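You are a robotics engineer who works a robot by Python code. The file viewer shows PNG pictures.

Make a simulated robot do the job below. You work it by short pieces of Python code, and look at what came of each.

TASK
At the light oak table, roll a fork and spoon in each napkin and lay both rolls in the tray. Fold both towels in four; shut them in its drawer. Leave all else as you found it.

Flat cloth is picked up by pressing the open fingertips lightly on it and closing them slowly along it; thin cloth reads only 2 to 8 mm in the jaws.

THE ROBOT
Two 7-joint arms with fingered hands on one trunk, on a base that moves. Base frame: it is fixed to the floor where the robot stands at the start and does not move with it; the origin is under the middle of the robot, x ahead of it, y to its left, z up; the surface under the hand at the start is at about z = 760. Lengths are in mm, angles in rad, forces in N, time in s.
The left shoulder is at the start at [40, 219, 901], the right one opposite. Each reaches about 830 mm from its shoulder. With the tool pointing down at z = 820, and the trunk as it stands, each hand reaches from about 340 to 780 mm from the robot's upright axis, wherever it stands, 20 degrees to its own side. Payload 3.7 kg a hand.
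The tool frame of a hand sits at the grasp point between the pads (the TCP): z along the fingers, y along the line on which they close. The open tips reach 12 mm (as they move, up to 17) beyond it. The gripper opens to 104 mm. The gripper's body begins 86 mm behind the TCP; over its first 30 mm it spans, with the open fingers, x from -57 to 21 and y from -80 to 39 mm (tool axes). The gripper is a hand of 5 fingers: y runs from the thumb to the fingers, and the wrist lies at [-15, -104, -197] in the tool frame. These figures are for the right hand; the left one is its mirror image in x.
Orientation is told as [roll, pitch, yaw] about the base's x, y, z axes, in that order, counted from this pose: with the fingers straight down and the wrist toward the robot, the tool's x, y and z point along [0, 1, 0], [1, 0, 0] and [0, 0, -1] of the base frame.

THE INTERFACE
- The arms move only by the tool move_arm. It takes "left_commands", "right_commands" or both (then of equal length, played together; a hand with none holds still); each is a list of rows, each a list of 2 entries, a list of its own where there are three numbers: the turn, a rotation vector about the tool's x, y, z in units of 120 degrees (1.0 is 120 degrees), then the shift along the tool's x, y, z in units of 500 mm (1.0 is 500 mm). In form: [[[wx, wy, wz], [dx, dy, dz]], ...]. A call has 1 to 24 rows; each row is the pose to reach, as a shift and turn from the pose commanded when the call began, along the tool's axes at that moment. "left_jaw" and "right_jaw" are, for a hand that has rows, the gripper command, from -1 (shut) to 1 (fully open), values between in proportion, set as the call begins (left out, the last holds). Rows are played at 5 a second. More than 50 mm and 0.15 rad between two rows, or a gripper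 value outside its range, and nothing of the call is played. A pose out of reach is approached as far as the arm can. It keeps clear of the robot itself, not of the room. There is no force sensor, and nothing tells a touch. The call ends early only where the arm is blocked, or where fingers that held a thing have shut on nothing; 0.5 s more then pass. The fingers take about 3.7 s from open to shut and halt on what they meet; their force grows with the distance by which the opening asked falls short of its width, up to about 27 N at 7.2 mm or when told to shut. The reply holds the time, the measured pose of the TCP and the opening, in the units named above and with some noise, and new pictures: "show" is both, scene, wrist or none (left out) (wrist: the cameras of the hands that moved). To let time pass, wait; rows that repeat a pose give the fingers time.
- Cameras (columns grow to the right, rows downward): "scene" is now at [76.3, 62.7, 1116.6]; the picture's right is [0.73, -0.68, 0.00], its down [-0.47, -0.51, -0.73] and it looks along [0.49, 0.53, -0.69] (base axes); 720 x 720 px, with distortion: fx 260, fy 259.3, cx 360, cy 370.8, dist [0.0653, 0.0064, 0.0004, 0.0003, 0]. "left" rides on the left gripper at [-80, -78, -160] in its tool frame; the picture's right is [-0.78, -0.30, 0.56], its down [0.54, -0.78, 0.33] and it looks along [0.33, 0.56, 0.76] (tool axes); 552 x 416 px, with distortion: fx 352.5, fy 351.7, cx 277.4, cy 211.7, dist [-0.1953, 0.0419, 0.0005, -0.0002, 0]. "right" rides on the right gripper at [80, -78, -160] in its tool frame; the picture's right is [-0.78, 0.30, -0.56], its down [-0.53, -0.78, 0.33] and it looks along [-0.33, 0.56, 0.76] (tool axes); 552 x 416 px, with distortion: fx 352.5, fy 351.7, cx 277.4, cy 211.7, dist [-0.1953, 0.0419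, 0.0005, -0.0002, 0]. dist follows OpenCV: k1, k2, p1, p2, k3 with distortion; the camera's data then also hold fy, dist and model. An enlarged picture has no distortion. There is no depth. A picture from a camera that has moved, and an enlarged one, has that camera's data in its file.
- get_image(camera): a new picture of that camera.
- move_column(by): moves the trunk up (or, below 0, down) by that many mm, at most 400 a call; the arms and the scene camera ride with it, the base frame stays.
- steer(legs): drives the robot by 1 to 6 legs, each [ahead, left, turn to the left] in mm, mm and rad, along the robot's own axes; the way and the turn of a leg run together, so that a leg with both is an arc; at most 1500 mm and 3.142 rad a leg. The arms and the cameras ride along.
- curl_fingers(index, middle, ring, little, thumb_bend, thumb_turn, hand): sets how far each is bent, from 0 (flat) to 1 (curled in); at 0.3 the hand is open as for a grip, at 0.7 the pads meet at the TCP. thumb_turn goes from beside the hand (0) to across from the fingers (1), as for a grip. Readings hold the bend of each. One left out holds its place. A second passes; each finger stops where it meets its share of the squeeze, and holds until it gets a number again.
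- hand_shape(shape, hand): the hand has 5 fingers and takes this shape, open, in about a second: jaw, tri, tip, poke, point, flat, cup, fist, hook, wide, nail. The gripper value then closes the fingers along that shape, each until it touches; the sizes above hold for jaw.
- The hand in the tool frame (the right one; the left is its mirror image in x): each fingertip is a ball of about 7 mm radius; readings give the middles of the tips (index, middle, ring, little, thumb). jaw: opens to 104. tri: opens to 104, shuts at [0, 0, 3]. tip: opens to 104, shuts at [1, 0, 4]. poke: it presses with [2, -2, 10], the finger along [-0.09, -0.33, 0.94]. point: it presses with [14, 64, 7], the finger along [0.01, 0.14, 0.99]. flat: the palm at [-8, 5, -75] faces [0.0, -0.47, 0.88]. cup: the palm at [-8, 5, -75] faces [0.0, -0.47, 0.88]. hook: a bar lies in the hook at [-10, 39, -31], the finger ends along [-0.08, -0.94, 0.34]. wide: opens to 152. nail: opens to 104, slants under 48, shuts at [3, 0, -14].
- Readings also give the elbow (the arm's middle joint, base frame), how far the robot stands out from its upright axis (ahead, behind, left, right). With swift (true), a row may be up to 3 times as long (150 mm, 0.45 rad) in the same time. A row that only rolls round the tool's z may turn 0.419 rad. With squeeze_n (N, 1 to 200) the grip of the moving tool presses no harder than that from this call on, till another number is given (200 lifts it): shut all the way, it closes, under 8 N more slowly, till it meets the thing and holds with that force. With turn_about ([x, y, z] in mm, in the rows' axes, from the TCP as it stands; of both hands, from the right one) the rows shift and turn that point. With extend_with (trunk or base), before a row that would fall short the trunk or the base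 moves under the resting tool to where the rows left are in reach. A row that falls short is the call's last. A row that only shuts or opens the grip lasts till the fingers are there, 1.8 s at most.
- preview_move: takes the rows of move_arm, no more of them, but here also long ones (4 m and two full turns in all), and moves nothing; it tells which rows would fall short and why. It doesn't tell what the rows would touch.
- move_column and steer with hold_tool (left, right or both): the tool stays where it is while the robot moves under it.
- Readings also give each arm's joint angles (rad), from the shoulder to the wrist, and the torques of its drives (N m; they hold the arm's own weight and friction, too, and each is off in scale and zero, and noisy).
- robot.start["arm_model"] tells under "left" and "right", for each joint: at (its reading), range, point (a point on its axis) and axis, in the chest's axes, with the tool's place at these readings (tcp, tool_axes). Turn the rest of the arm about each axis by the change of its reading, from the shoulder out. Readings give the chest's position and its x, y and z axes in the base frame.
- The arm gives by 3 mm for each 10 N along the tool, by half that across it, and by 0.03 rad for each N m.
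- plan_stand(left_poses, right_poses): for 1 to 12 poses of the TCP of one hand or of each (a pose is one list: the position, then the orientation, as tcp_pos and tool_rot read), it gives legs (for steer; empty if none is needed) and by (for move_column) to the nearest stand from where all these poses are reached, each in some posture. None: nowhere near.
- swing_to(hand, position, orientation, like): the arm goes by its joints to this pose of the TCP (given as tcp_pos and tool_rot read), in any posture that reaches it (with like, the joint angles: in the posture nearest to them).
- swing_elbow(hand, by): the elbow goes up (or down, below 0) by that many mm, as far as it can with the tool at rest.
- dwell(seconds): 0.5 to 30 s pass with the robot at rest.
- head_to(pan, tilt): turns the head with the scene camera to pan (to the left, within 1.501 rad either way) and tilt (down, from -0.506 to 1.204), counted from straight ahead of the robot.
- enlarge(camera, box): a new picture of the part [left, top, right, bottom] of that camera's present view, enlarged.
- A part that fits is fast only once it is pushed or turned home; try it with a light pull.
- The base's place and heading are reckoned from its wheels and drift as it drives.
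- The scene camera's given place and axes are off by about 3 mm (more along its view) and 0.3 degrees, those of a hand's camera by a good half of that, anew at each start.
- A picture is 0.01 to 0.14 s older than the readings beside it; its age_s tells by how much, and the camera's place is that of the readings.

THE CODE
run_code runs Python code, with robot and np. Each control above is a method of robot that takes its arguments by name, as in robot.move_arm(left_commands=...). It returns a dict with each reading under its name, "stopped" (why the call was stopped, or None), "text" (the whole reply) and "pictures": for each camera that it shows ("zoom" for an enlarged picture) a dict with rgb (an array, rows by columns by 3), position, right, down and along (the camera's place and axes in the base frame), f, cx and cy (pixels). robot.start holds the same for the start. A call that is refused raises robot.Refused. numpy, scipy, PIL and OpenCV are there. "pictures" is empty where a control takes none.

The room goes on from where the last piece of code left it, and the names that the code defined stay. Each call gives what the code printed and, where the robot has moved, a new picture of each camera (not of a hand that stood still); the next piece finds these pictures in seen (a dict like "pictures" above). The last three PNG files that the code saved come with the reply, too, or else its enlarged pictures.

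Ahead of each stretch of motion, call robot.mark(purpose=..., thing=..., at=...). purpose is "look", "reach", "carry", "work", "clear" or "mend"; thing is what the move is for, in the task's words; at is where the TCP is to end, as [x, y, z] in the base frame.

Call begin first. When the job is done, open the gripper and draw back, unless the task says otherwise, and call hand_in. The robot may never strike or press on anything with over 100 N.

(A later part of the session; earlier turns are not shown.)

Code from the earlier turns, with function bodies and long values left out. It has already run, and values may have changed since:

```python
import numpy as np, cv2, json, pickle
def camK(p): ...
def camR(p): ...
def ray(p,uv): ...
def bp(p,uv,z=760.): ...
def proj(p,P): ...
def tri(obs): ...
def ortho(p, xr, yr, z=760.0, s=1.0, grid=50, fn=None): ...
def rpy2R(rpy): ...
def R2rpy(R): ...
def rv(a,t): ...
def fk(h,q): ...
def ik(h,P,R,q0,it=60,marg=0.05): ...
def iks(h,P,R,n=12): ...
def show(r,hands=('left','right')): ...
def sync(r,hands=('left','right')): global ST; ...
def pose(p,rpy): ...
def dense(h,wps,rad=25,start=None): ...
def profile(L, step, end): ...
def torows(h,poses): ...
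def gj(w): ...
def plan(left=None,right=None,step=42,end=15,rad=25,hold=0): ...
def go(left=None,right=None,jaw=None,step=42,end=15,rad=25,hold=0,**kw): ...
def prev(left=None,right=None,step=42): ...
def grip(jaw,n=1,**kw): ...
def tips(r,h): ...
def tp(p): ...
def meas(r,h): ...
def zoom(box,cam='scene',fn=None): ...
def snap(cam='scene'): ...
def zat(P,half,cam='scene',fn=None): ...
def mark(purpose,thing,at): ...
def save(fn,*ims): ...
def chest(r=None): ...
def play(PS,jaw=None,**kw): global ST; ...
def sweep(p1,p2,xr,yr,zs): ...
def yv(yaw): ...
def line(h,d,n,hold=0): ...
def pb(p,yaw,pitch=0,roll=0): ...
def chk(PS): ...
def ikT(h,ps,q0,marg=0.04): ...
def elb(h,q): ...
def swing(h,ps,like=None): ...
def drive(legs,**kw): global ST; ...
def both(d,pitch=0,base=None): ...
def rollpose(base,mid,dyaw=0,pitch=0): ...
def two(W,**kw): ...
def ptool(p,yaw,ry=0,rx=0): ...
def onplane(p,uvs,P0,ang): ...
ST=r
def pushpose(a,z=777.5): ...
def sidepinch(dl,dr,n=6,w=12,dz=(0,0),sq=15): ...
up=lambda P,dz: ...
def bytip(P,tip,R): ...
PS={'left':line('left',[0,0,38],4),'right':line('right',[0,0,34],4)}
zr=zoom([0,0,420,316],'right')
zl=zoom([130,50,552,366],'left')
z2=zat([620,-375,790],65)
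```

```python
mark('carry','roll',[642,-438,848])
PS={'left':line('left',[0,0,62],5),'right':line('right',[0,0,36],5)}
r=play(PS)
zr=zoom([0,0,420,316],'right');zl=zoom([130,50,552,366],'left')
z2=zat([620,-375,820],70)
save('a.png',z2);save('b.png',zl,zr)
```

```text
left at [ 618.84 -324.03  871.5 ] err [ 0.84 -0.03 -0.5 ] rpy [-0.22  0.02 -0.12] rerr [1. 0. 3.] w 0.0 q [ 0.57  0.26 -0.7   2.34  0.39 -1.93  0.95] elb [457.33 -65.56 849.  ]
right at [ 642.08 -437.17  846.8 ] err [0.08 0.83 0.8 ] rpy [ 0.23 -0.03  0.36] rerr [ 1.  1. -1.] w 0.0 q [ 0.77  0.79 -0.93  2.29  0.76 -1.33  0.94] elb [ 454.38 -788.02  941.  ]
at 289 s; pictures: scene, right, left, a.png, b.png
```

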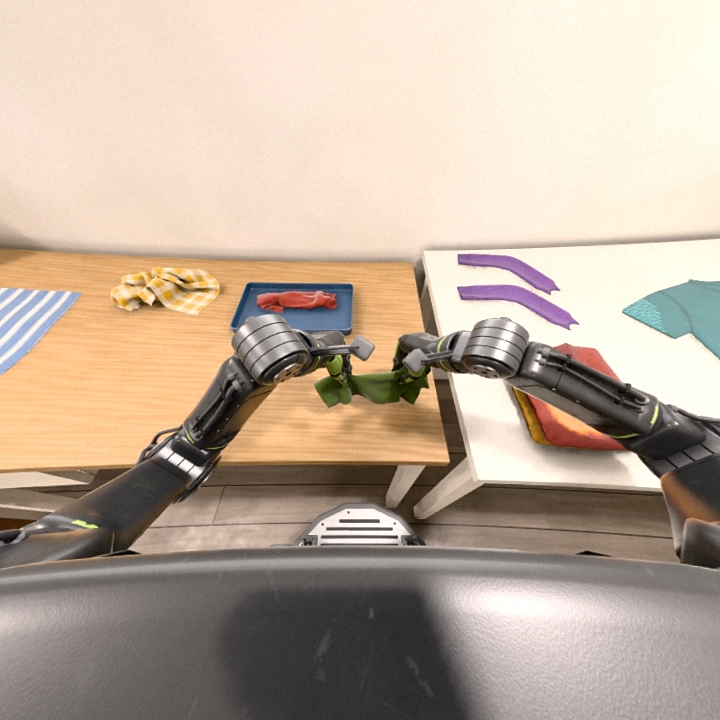

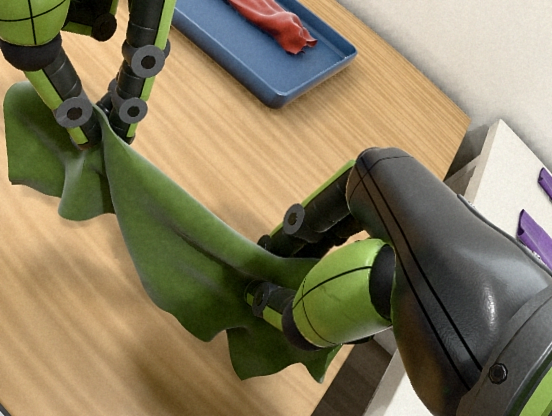

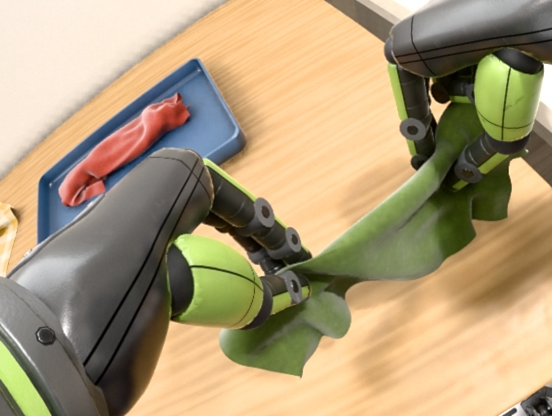

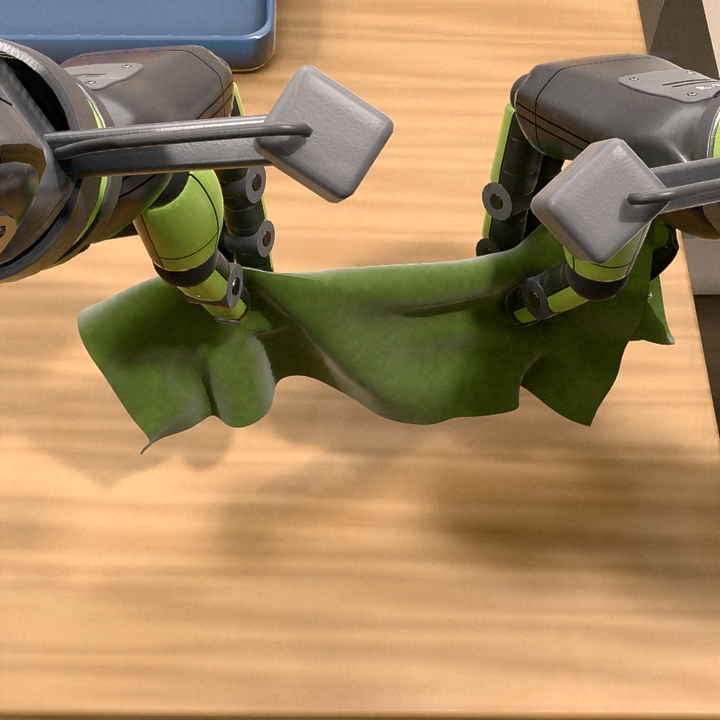

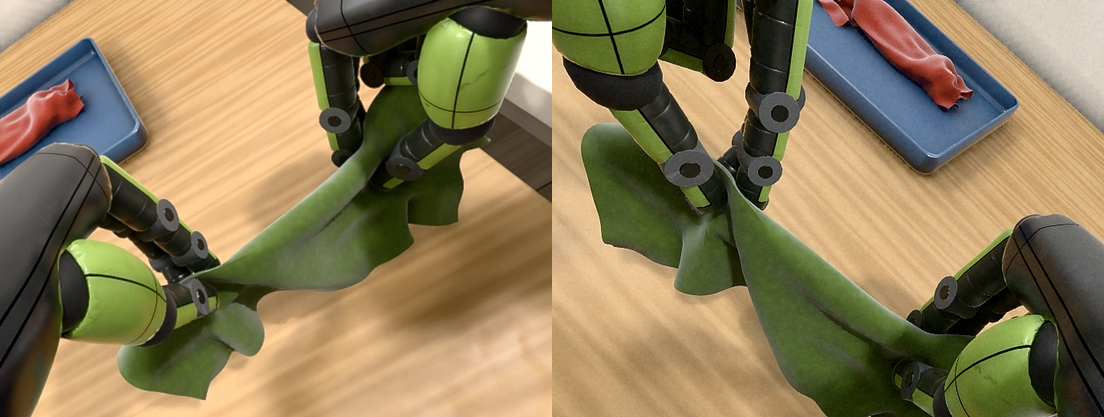

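```python
z3=zoom([395,345,445,405]); zl=zoom([420,70,552,230],'left'); zr=zoom([220,220,400,400],'right')
save('a.png',z3);save('b.png',zl,zr)
print(tips(ST,'right'),tips(ST,'left'))
```

```text
[[ 640.16 -427.67  844.93]
 [ 643.19 -446.36  840.26]
 [ 649.89 -476.06  905.58]
 [ 653.29 -488.96  907.94]
 [ 629.94 -439.69  844.71]] [[ 623.51 -335.33  868.96]
 [ 624.39 -320.02  865.51]
 [ 620.2  -284.91  930.12]
 [ 620.41 -271.39  932.54]
 [ 610.83 -325.32  867.38]]
at 290 s; pictures: a.png, b.png
```

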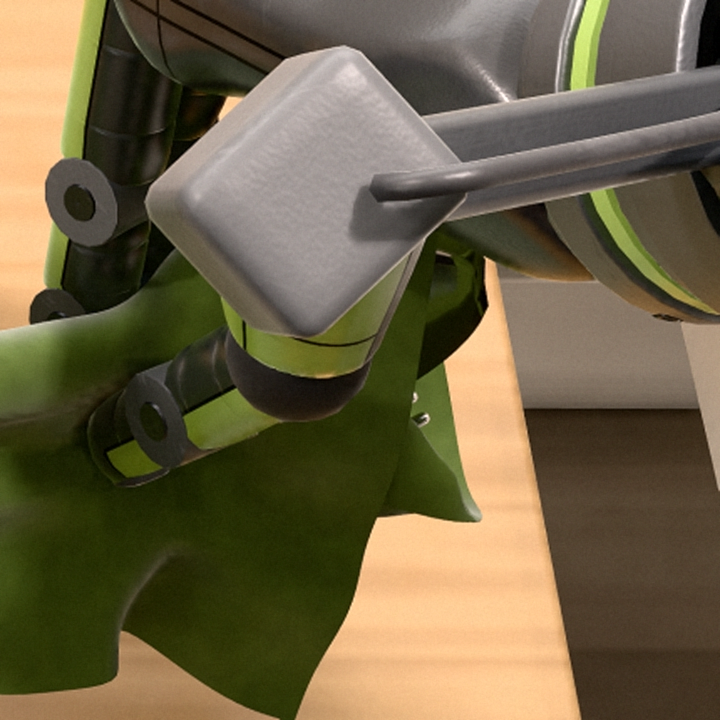

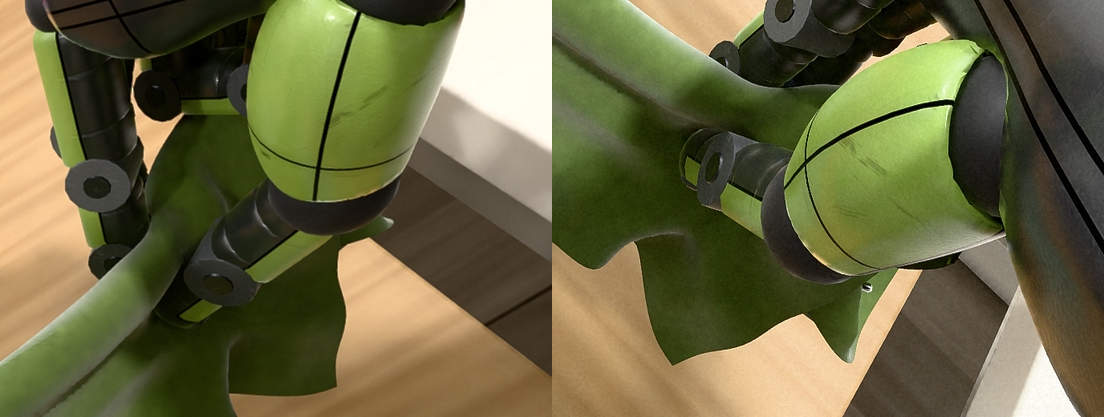

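```python
mark('carry','roll',[672,-232,847])
r=drive([[28,205,0]]); sync(ST)
z2=zat([930,-167,780],62)
o=ortho(z2,(800,1060),(-370,30),z=772,s=2.2,grid=20)
save('a.png',z2,o)
z3=zat(meas(ST,'right')[0]+np.array([0,40,0]),75); save('b.png',z3)
print(meas(ST,'left')[0],meas(ST,'right')[0]); print(ST['text'][-900:])
```

```text
None base [ 267.24 -156.73    0.  ] hd 0.001999999999999974 chest [ 267.1  -155.59 1100.5 ] {'left': array([-4.16,  0.09,  0.4 ]), 'right': array([-3.9 ,  2.23,  0.7 ])} 0.0 0.0
[ 644.83 -122.38  872.4 ] [ 668.75 -234.31  846.7 ]
gles: [0.574, 0.262, -0.7, 2.339, 0.386, -1.937, 0.946]
left_joint torques: [6.71, 0.97, 2.88, 4.93, -0.53, -0.14, -0.06]
left_elbow: [461.1, 201.0, 849.0]
right_tcp_pos: [694.9, -138.7, 846.7]
right_tool_rot: [0.224, -0.03, 0.503]
right_gripper_width: 0.0
right_shape: tri
right_bend: [0.7, 0.72, 1.0, 1.0, 0.66, 1.0]
right_fingertips: [[8.7, 0.7, 3.4], [-10.2, -2.4, 4.3], [-25.0, -4.6, -66.2], [-37.4, -5.9, -71.5], [2.6, -11.9, 2.8]]
right_joint angles: [0.77, 0.789, -0.927, 2.29, 0.764, -1.328, 0.942]
right_joint torques: [10.2, 5.52, 5.97, 1.74, -1.0, 0.05, -0.09]
right_elbow: [559.0, -514.0, 941.1]
trunk travel left (down, up): [-338.0, 133.0]
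robot x, y, heading: [286.5, -117.9, 0.142]
stands out: [460.0, 380.0, 360.0, 510.0]
chest position: [286.2, -116.8, 1100.5]
chest axes: [[0.989, 0.1482, -0.0013], [-0.1482, 0.989, -0.0007], [0.0012, 0.0009, 1.0]]
head pan, tilt: [-0.002, 0.951]
at 297 s; pictures: scene, right, left, a.png, b.png
```

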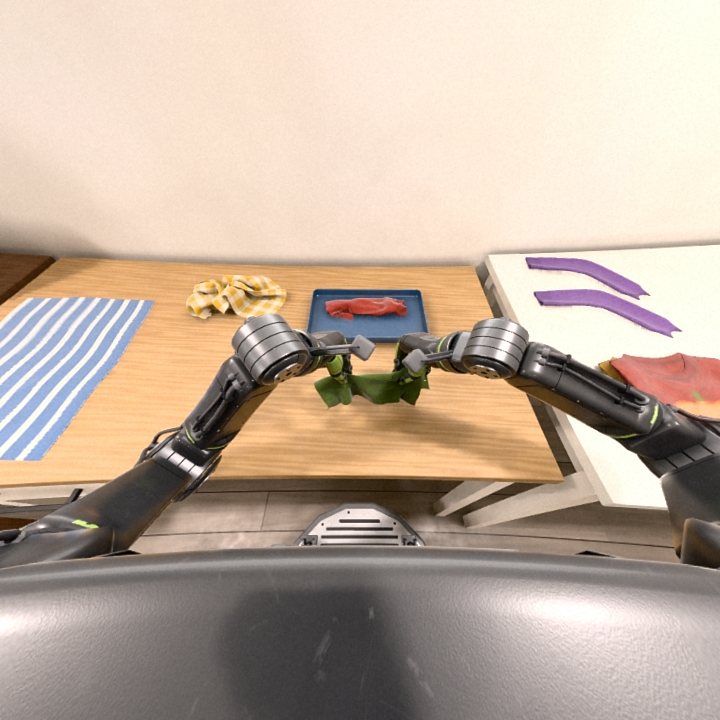

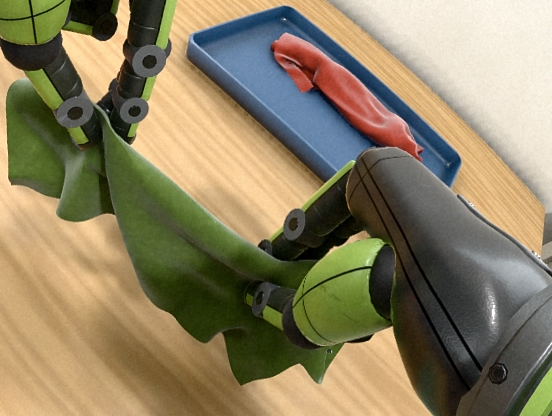

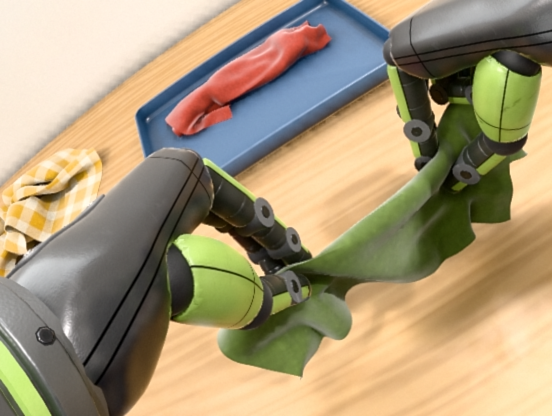

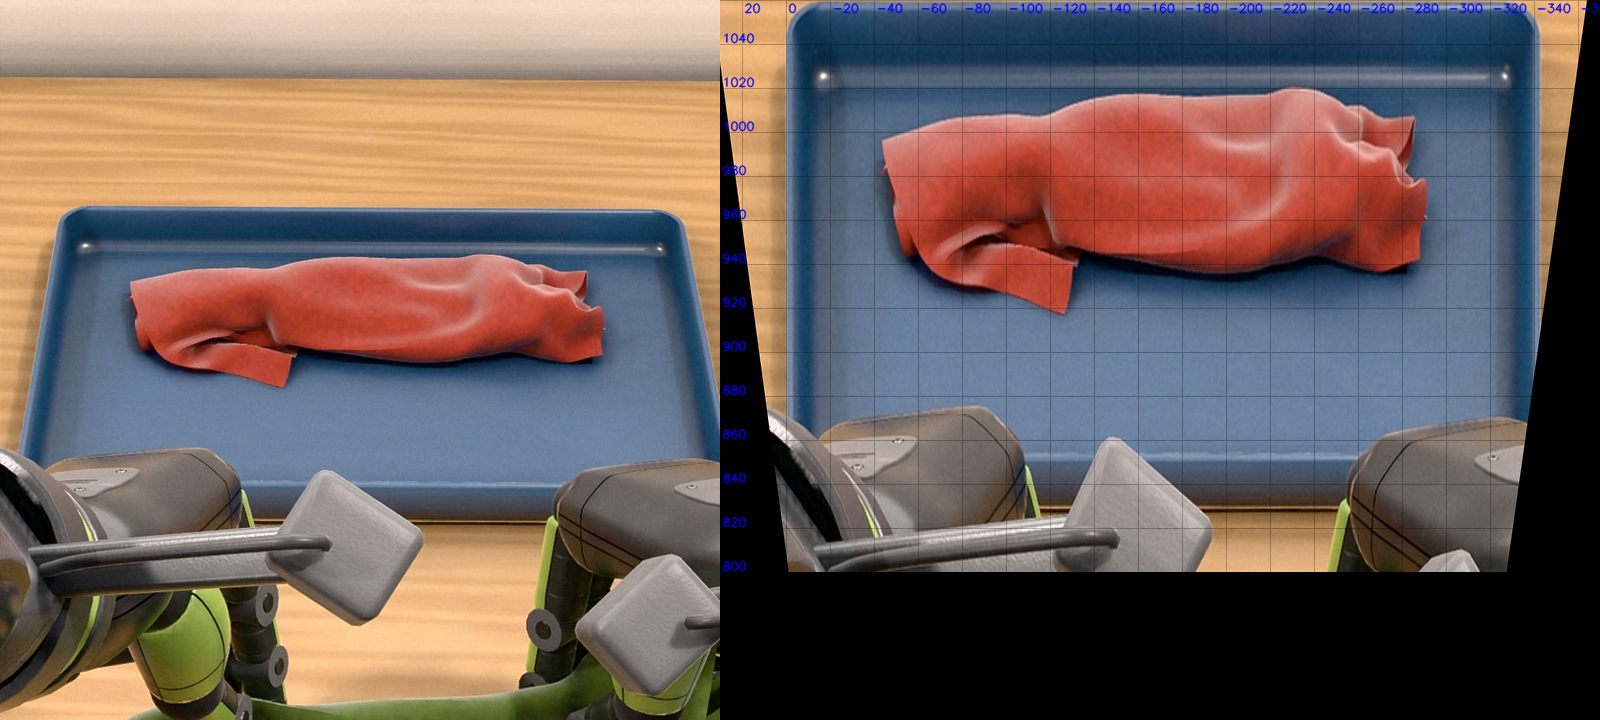

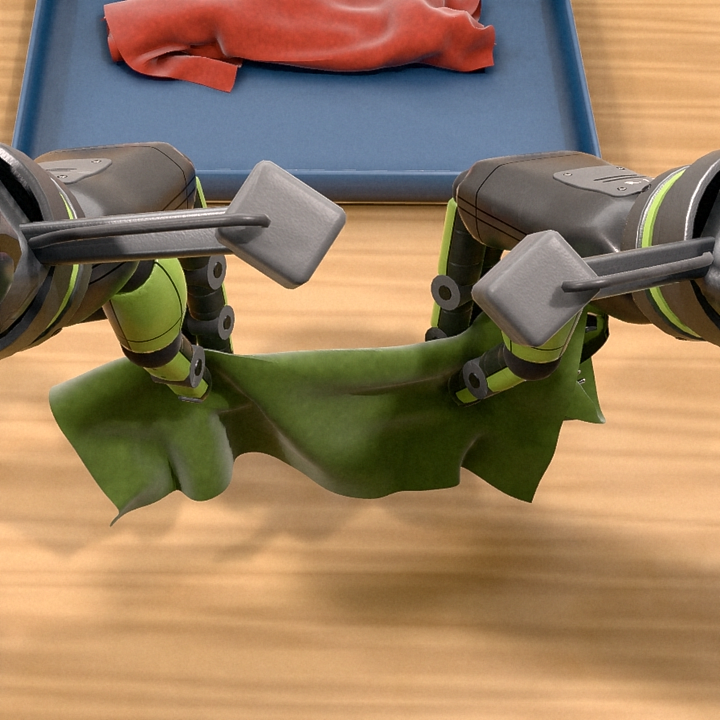

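```python
def gp(u,zl,zr,pitch,v=-166):
    return {'left':pb([u-2,v+57,zl],-0.28,pitch+0.02,-0.22),'right':pb([u+2,v-57,zr],0.19,pitch,0.22)}
mark('carry','roll',[936,-223,834])
PS=two([gp(790,884,872,0.03,-170),gp(925,876,870,0.1),gp(934,831,834,0.12)],step=30,end=8,rad=25)
print(len(PS['left']))
if chk(PS):
    r=play(PS)
    z2=zat([900,-167,800],60); zr=zoom([0,0,420,416],'right');zl=zoom([130,0,552,416],'left')
    save('a.png',z2);save('b.png',zl,zr)
```

```text
13
left at [ 932.04 -110.94  831.2 ] err [ 0.04 -1.94  0.2 ] rpy [-0.25  0.08 -0.31] rerr [ 2.  6. -2.] w 0.0 q [ 1.1   0.08 -0.62  0.88  0.76 -1.22  0.19] elb [593.21  81.01 972.  ]
right at [ 935.89 -224.09  833.7 ] err [-0.11 -1.09 -0.3 ] rpy [0.23 0.07 0.22] rerr [-5. -2.  4.] w 0.0 q [ 1.16  0.24 -0.9   0.96  0.93 -1.15  0.4 ] elb [ 599.26 -434.98  990.  ]
at 300 s; pictures: scene, right, left, a.png, b.png
```

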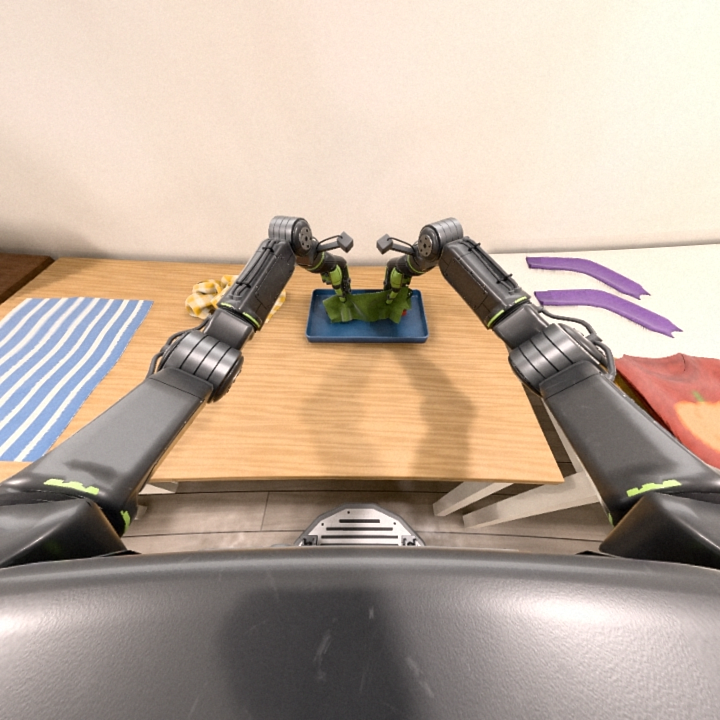

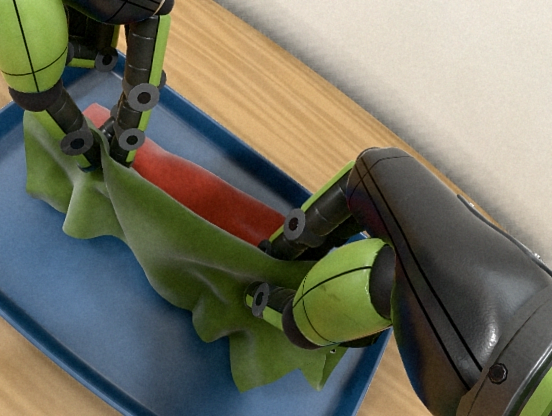

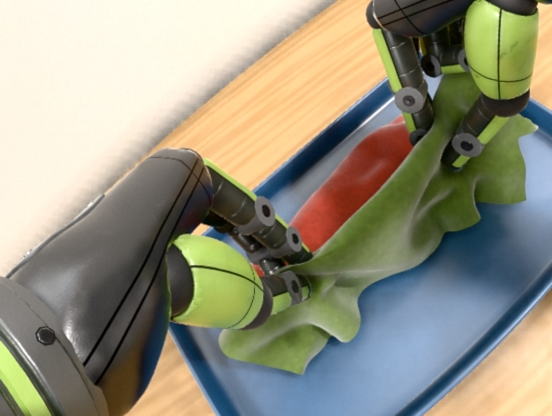

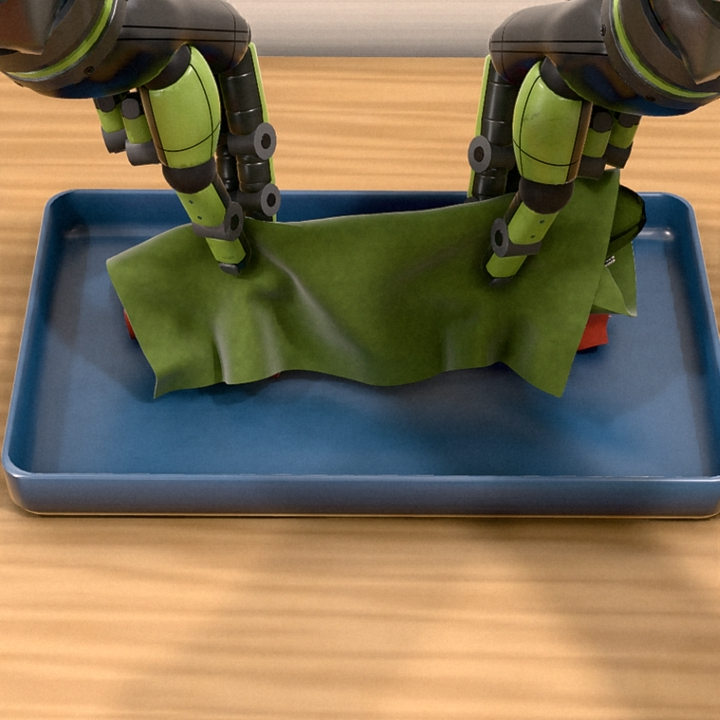

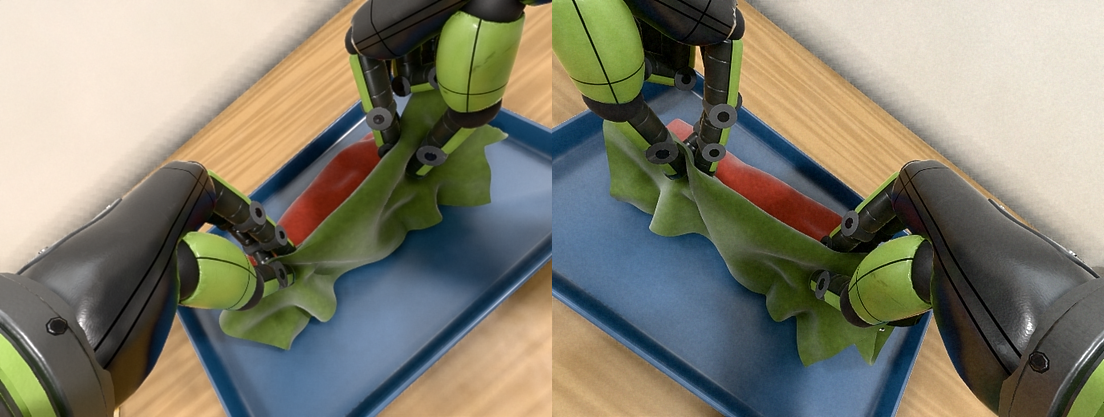

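```python
pl=snap('left');pr=snap('right')
print(tri([(z2,(155,398)),(pl,(303,374))]),tri([(z2,(561,397)),(pr,(240,392))]),tri([(z2,(561,397)),(pl,(525,200))]))
print(tri([(z2,(385,386)),(pr,(175,306))]),tri([(z2,(230,384)),(pr,(66,232))]))
```

```text
(array([893.24, -72.69, 780.4 ]), [2.6209724988396017, 2.6209724988396457]) (array([ 880.18, -254.83,  795.25]), [2.3305325666417396, 2.3305325666417382]) (array([ 876.46, -254.27,  797.35]), [2.769597788678164, 2.7695977886781833])
(array([ 902.1 , -184.18,  780.27]), [6.391831469961972, 6.391831469961996]) (array([ 894.09, -106.66,  788.75]), [1.187331763107321, 1.187331763107391])
at 302 s; pictures: none, as the robot has not moved
```

```python
mark('carry','roll',[948,-223,828])
PS=two([gp(942,832,835,-0.15),gp(946,823,826,-0.42)],step=10,end=6)
print(len(PS['left']))
if chk(PS):
    r=play(PS)
    z2=zat([900,-167,800],60); pl=snap('left');pr=snap('right')
    save('a.png',z2)
```

```text
18
left at [ 944.2  -110.64  822.  ] err [ 0.2  -1.64 -1.  ] rpy [-0.12 -0.44 -0.21] rerr [ 2.  3. -3.] w 0.0 q [ 0.77  0.18 -0.65  1.33  0.25 -0.82  0.47] elb [532.67 110.75 887.  ]
right at [ 947.95 -223.06  826.5 ] err [-0.05 -0.06  0.5 ] rpy [ 0.15 -0.44  0.11] rerr [-3.  1.  2.] w 0.0 q [ 0.89  0.37 -0.92  1.38  0.24 -0.8   0.87] elb [ 549.37 -472.28  920.2 ]
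at 306 s; pictures: scene, right, left, a.png
```

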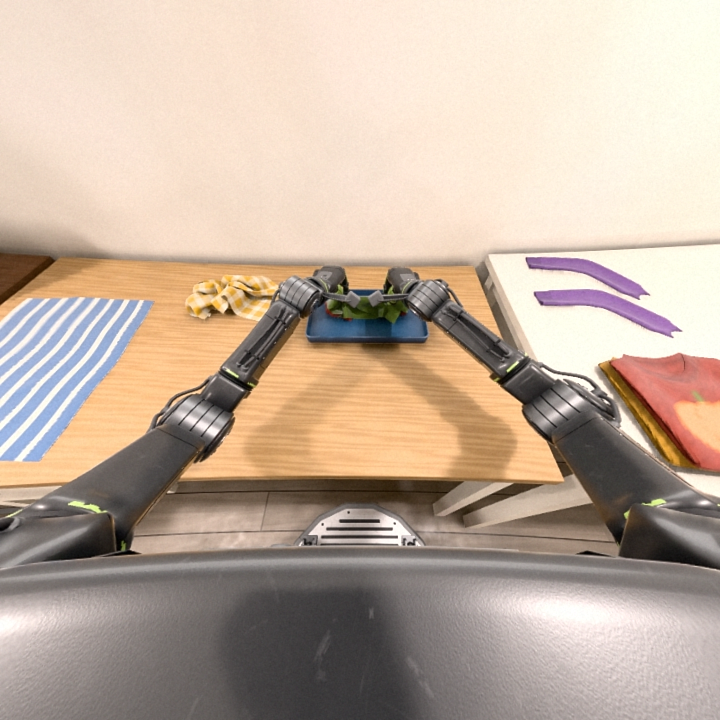

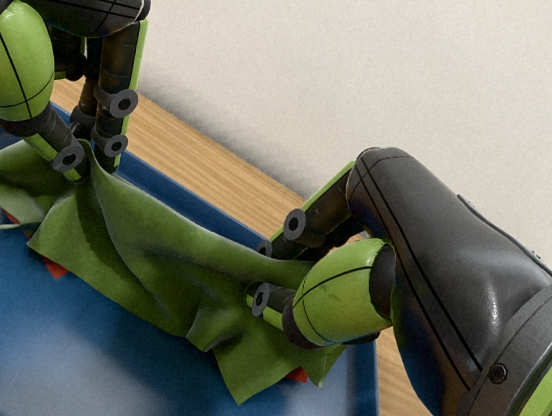

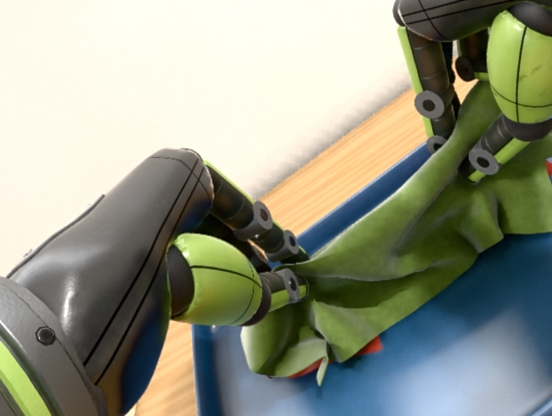

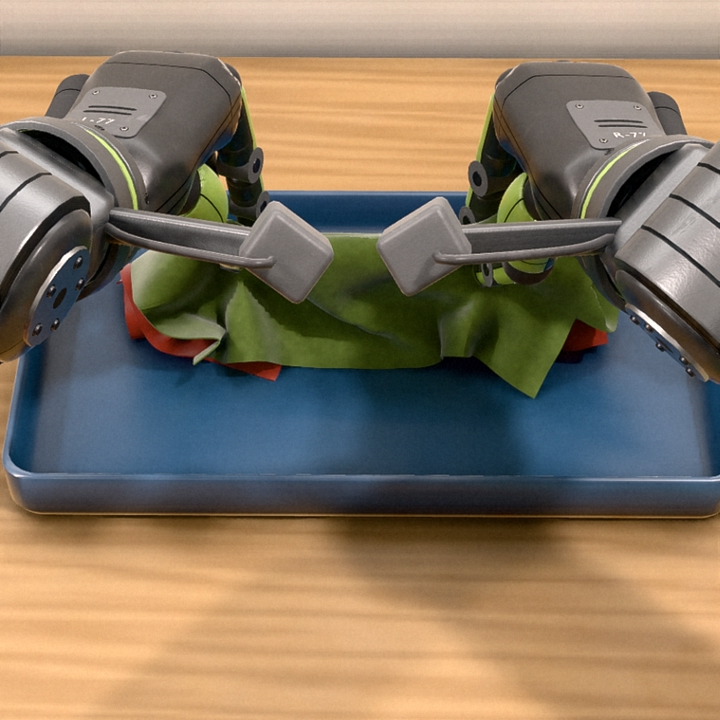

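```python
mark('carry','roll',[886,-223,789])
PS=two([gp(936,813,816,-0.45),gp(918,802,805,-0.42),gp(898,792,796,-0.32),gp(884,785,790,-0.2)],step=10,end=6)
print(len(PS['left']))
if chk(PS):
    r=play(PS)
    z2=zat([900,-167,800],60)
    save('a.png',z2)
    print(tips(ST,'left')[[0,1,4]],tips(ST,'right')[[0,1,4]])
```

```text
12
left at [ 881.52 -110.39  785.1 ] err [-0.48 -1.39  0.1 ] rpy [-0.17 -0.23 -0.24] rerr [-5. -1. -0.] w 0.0 q [ 0.7   0.25 -0.68  1.47  0.41 -1.01  0.47] elb [515.37 131.37 875.2 ]
right at [ 886.68 -223.52  790.4 ] err [ 0.68 -0.52  0.4 ] rpy [ 0.18 -0.24  0.15] rerr [-3. -4.  1.] w 0.0 q [ 0.85  0.45 -0.96  1.52  0.44 -0.95  0.83] elb [ 536.04 -495.95  917.  ]
[[ 885.9  -120.83  782.68]
 [ 886.17  -98.78  780.71]
 [ 876.63 -111.22  779.58]] [[ 886.42 -214.29  788.83]
 [ 886.28 -232.75  784.93]
 [ 875.46 -222.94  784.91]]
at 309 s; pictures: scene, right, left, a.png
```

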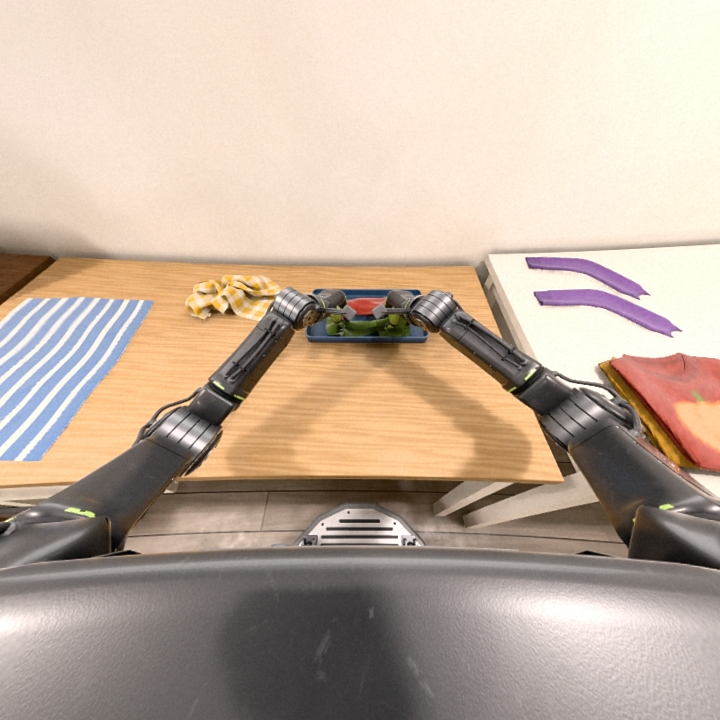

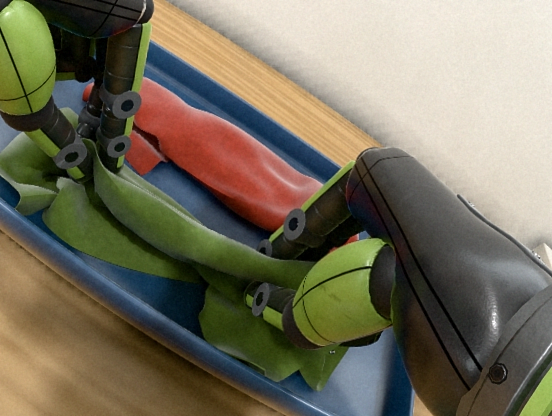

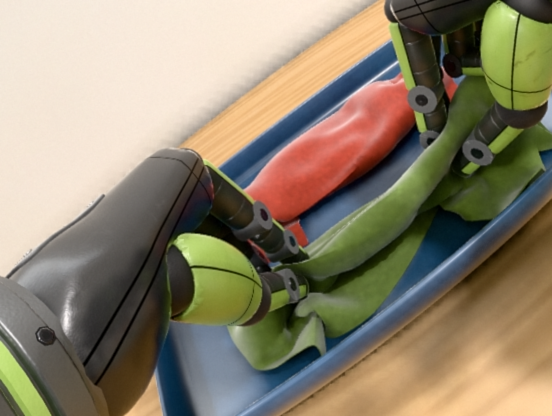

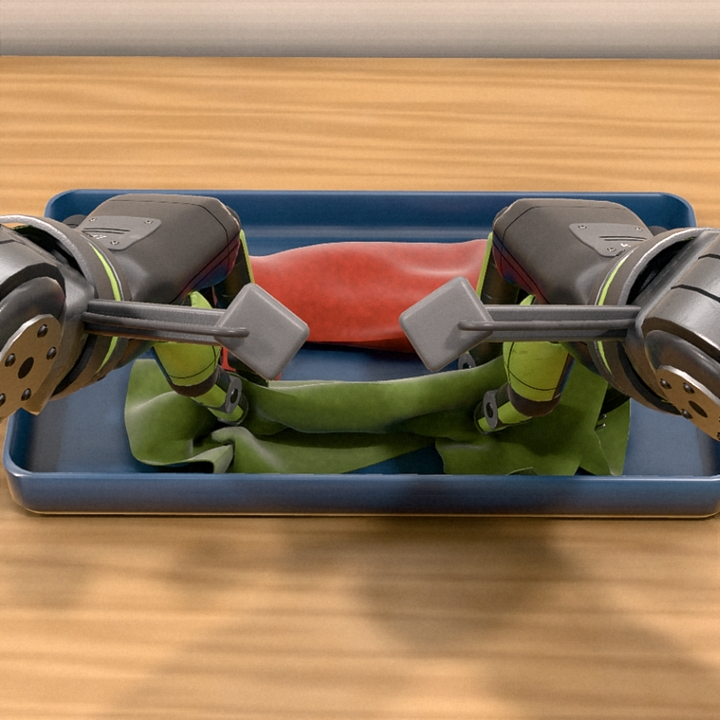

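```python
mark('mend','roll',[1008,-223,836])
PS=two([gp(888,835,838,-0.25),gp(950,868,870,-0.38),gp(1008,864,866,-0.45),gp(1008,833,836,-0.45)],step=26,end=8,rad=20)
print(len(PS['left']))
if chk(PS):
    r=play(PS)
    z2=zat([950,-167,800],55)
    save('a.png',z2)
```

```text
10
left at [1006.52 -110.53  833.2 ] err [ 0.52 -1.53  0.2 ] rpy [-0.11 -0.47 -0.21] rerr [ 1. -0. -4.] w 0.0 q [ 0.94  0.1  -0.65  0.98  0.34 -0.65  0.37] elb [568.36  83.81 927.  ]
right at [1010.47 -223.69  836.8 ] err [ 0.47 -0.69  0.8 ] rpy [ 0.15 -0.47  0.1 ] rerr [2. 1. 2.] w 0.0 q [ 1.02  0.25 -0.93  1.04  0.31 -0.63  0.76] elb [ 578.92 -436.05  948.  ]
at 311 s; pictures: scene, right, left, a.png
```

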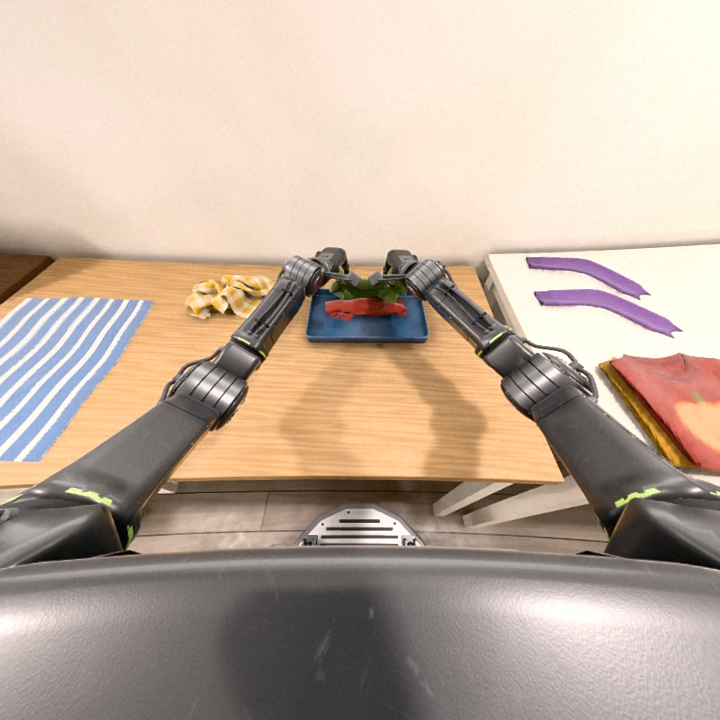

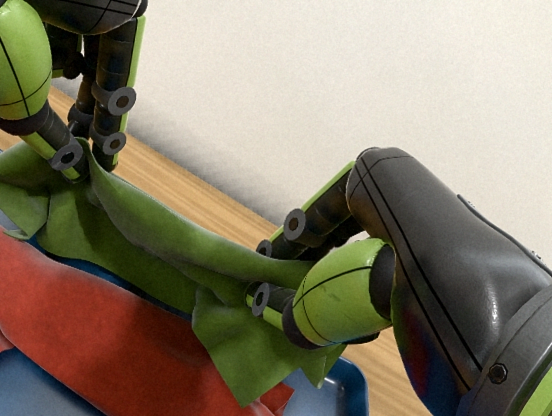

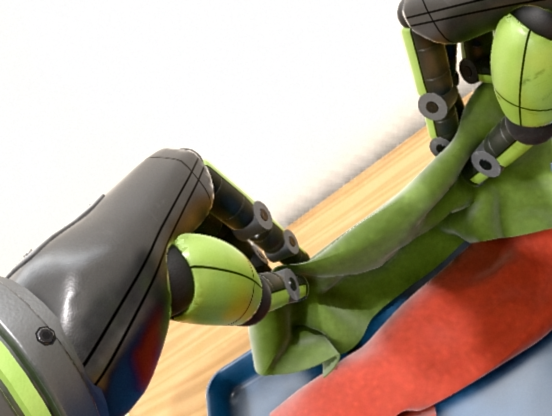

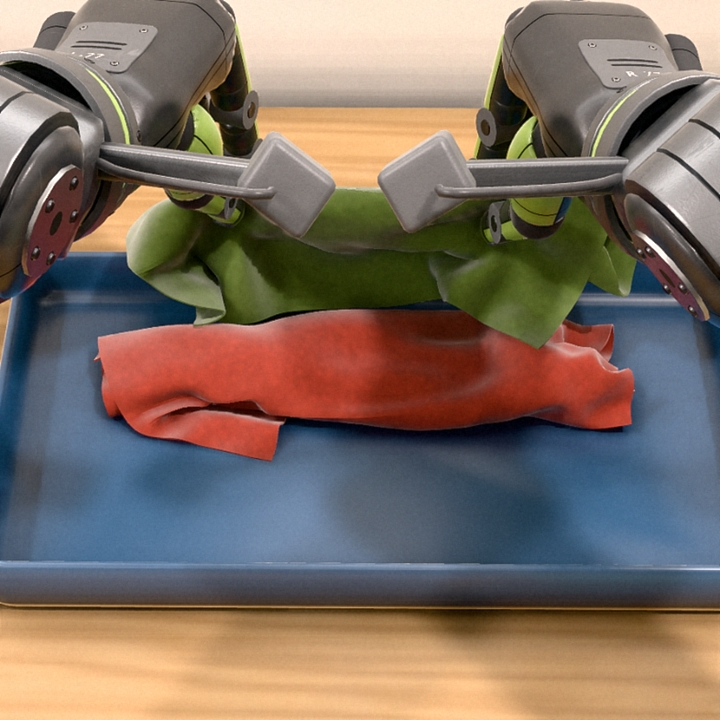

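```python
mark('carry','roll',[932,-223,818])
PS=two([gp(995,825,829,-0.47),gp(965,823,828,-0.47),gp(945,820,824,-0.45),gp(930,812,816,-0.43)],step=12,end=8,rad=10)
print(len(PS['left']))
if chk(PS):
    r=play(PS)
    z2=zat([930,-167,800],55)
    save('a.png',z2)
```

```text
8
left at [ 927.55 -110.51  811.7 ] err [-0.45 -1.51 -0.3 ] rpy [-0.11 -0.45 -0.21] rerr [ 1.  2. -1.] w 0.0 q [ 0.71  0.2  -0.65  1.4   0.2  -0.82  0.51] elb [518.15 115.93 873.1 ]
right at [ 931.76 -223.3   816.8 ] err [-0.24 -0.3   0.8 ] rpy [ 0.15 -0.46  0.11] rerr [-1. -4.  1.] w 0.0 q [ 0.83  0.39 -0.91  1.45  0.17 -0.81  0.9 ] elb [ 536.37 -478.53  907.  ]
at 313 s; pictures: scene, right, left, a.png
```

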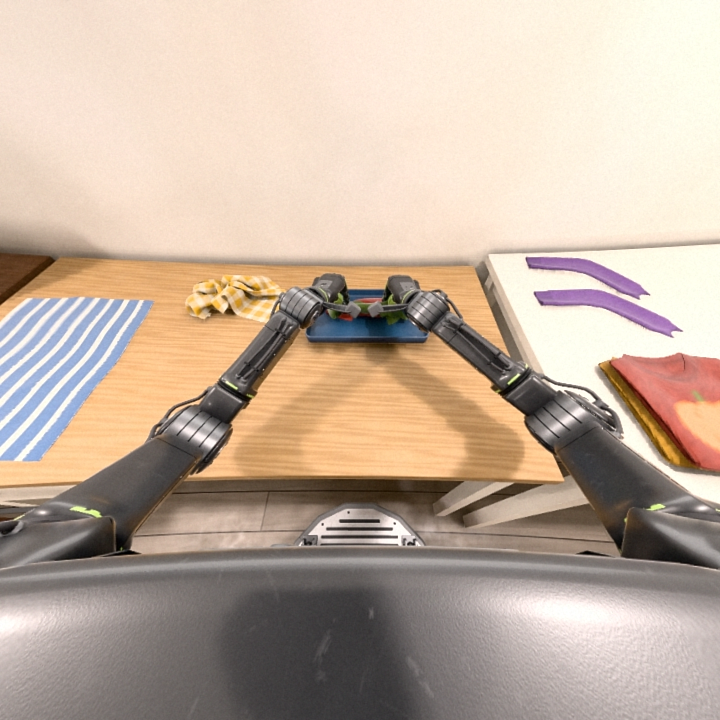

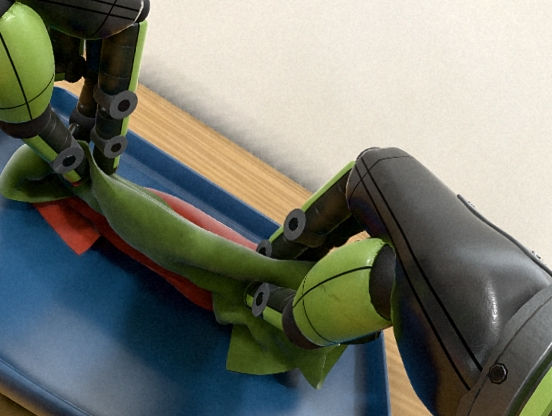

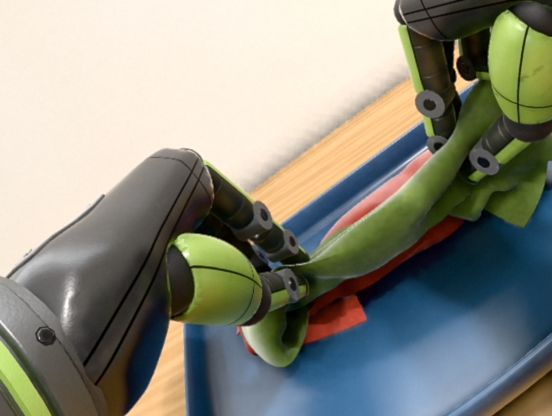

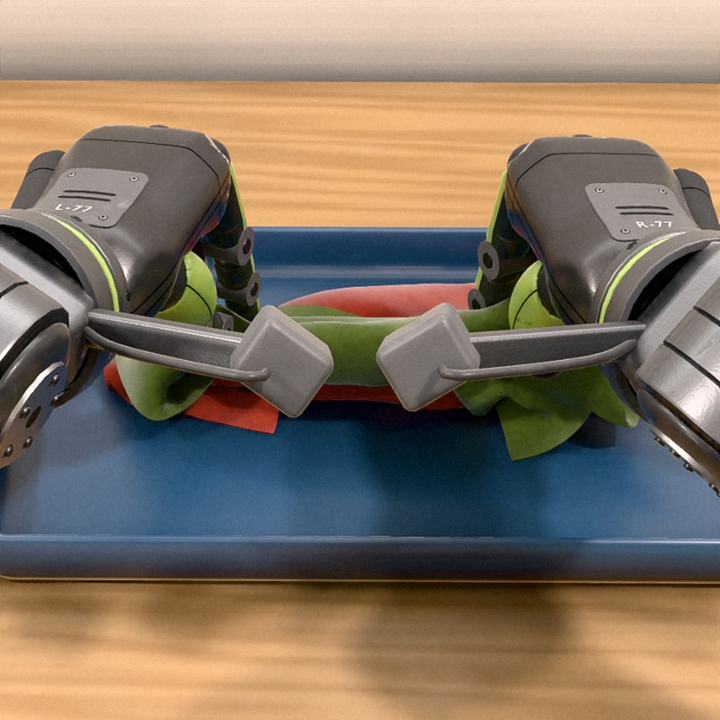

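```python
mark('carry','roll',[888,-223,789])
PS=two([gp(917,801,804,-0.42),gp(902,792,795,-0.34),gp(886,785,790,-0.24)],step=10,end=6,rad=10)
print(len(PS['left']))
if chk(PS):
    r=play(PS)
    z2=zat([900,-167,800],55)
    save('a.png',z2)
```

```text
9
left at [ 883.56 -110.27  785.4 ] err [-0.44 -1.27  0.4 ] rpy [-0.16 -0.27 -0.23] rerr [-4. -3.  1.] w 0.0 q [ 0.68  0.24 -0.66  1.49  0.36 -0.98  0.47] elb [508.9  129.15 868.1 ]
right at [ 887.9  -223.49  790.8 ] err [-0.1  -0.49  0.8 ] rpy [ 0.18 -0.28  0.14] rerr [ 3. -5. -0.] w 0.0 q [ 0.81  0.44 -0.93  1.53  0.38 -0.94  0.84] elb [ 530.26 -493.93  907.6 ]
at 316 s; pictures: scene, right, left, a.png
```

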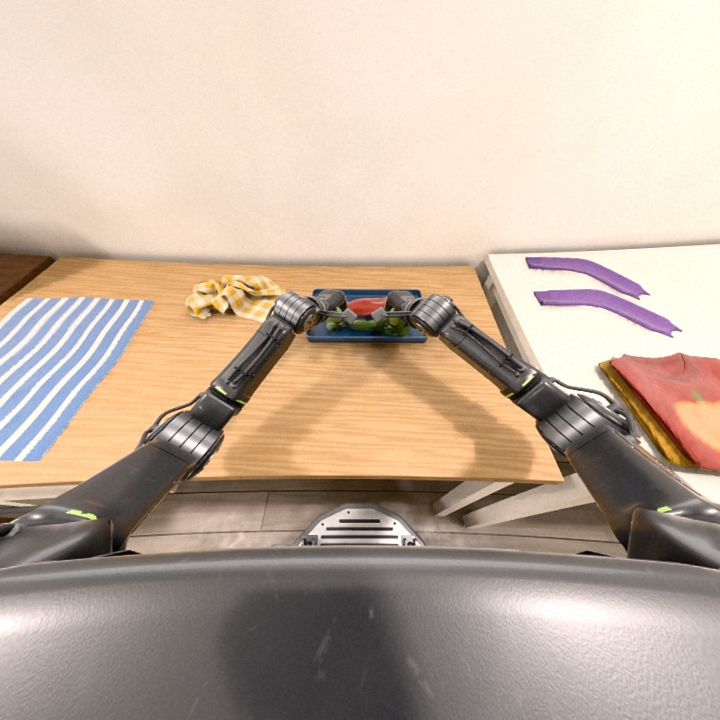

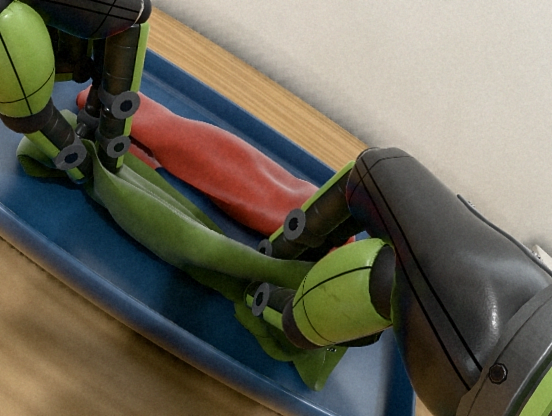

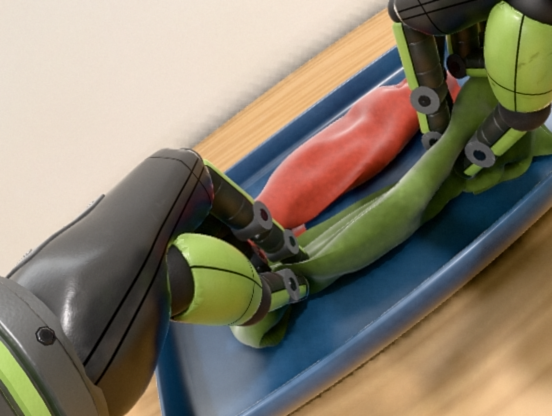

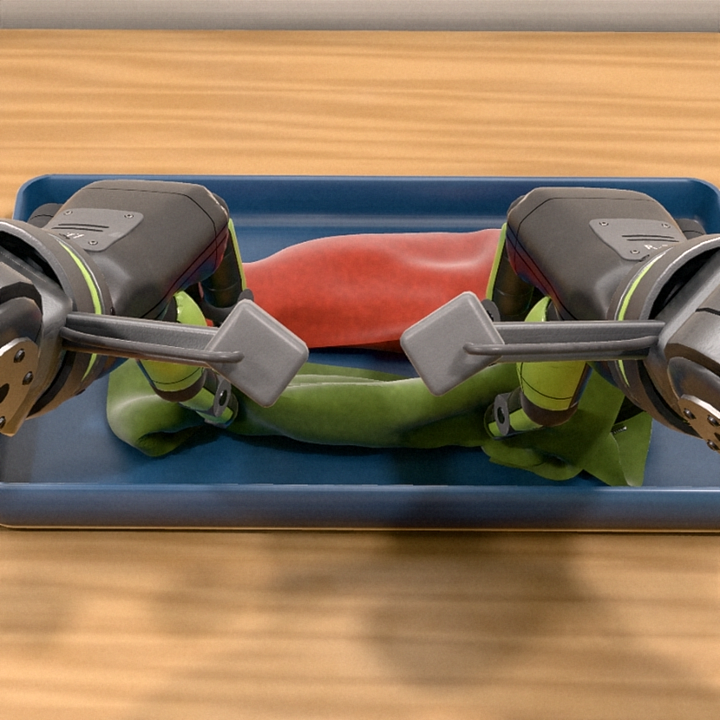

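```python
mark('clear','roll',[870,-260,860])
Ws=[gp(887,788,793,-0.22),gp(888,791,796,-0.2),gp(889,793,798,-0.17),gp(890,794,799,-0.14),gp(890,795,800,-0.12),gp(890,796,801,-0.1),gp(890,797,802,-0.1)]
PS={h:[w[h] for w in Ws] for h in ('left','right')}
r=play(PS,jaw={'left':40,'right':52},squeeze_n=200)
PS=plan(left=[pb([888,-108,835],-0.28,-0.08,-0.2),pb([800,-10,880],-0.55,0,0)],right=[pb([892,-224,842],0.19,-0.1,0.2),pb([820,-330,880],0.55,0,0)],step=40,end=12)
if chk(PS):
    r=play(PS)
    z2=zat([930,-167,790],45)
    save('a.png',z2,ortho(z2,(820,1060),(-350,20),z=778,s=2.4,grid=20))
```

```text
left at [ 887.52 -110.12  796.8 ] err [-0.48 -1.12 -0.2 ] rpy [-0.19 -0.13 -0.26] rerr [ 5.  0. -1.] w 41.2 q [ 0.79  0.22 -0.65  1.39  0.52 -1.11  0.4 ] elb [535.68 123.56 891.8 ]
right at [ 891.74 -224.23  802.5 ] err [-0.26 -1.23  0.5 ] rpy [ 0.2  -0.14  0.17] rerr [-2. -3.  4.] w 51.8 q [ 0.92  0.42 -0.93  1.44  0.61 -1.03  0.71] elb [ 550.36 -487.47  929.8 ]
left at [799.87 -11.13 880.4 ] err [-0.13 -1.13  0.4 ] rpy [-0.    0.   -0.55] rerr [-3.  2. -0.] w 41.2 q [ 0.84  0.52 -0.58  1.78  0.86 -1.52  0.16] elb [522.1  214.24 926.  ]
right at [ 819.35 -331.58  880.3 ] err [-0.65 -1.58  0.3 ] rpy [ 0.   -0.    0.55] rerr [ 1. -1. -1.] w 51.8 q [ 1.04  0.76 -0.89  1.72  1.08 -1.27  0.22] elb [ 522.98 -580.76  990.  ]
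at 319 s; pictures: scene, right, left, a.png
```

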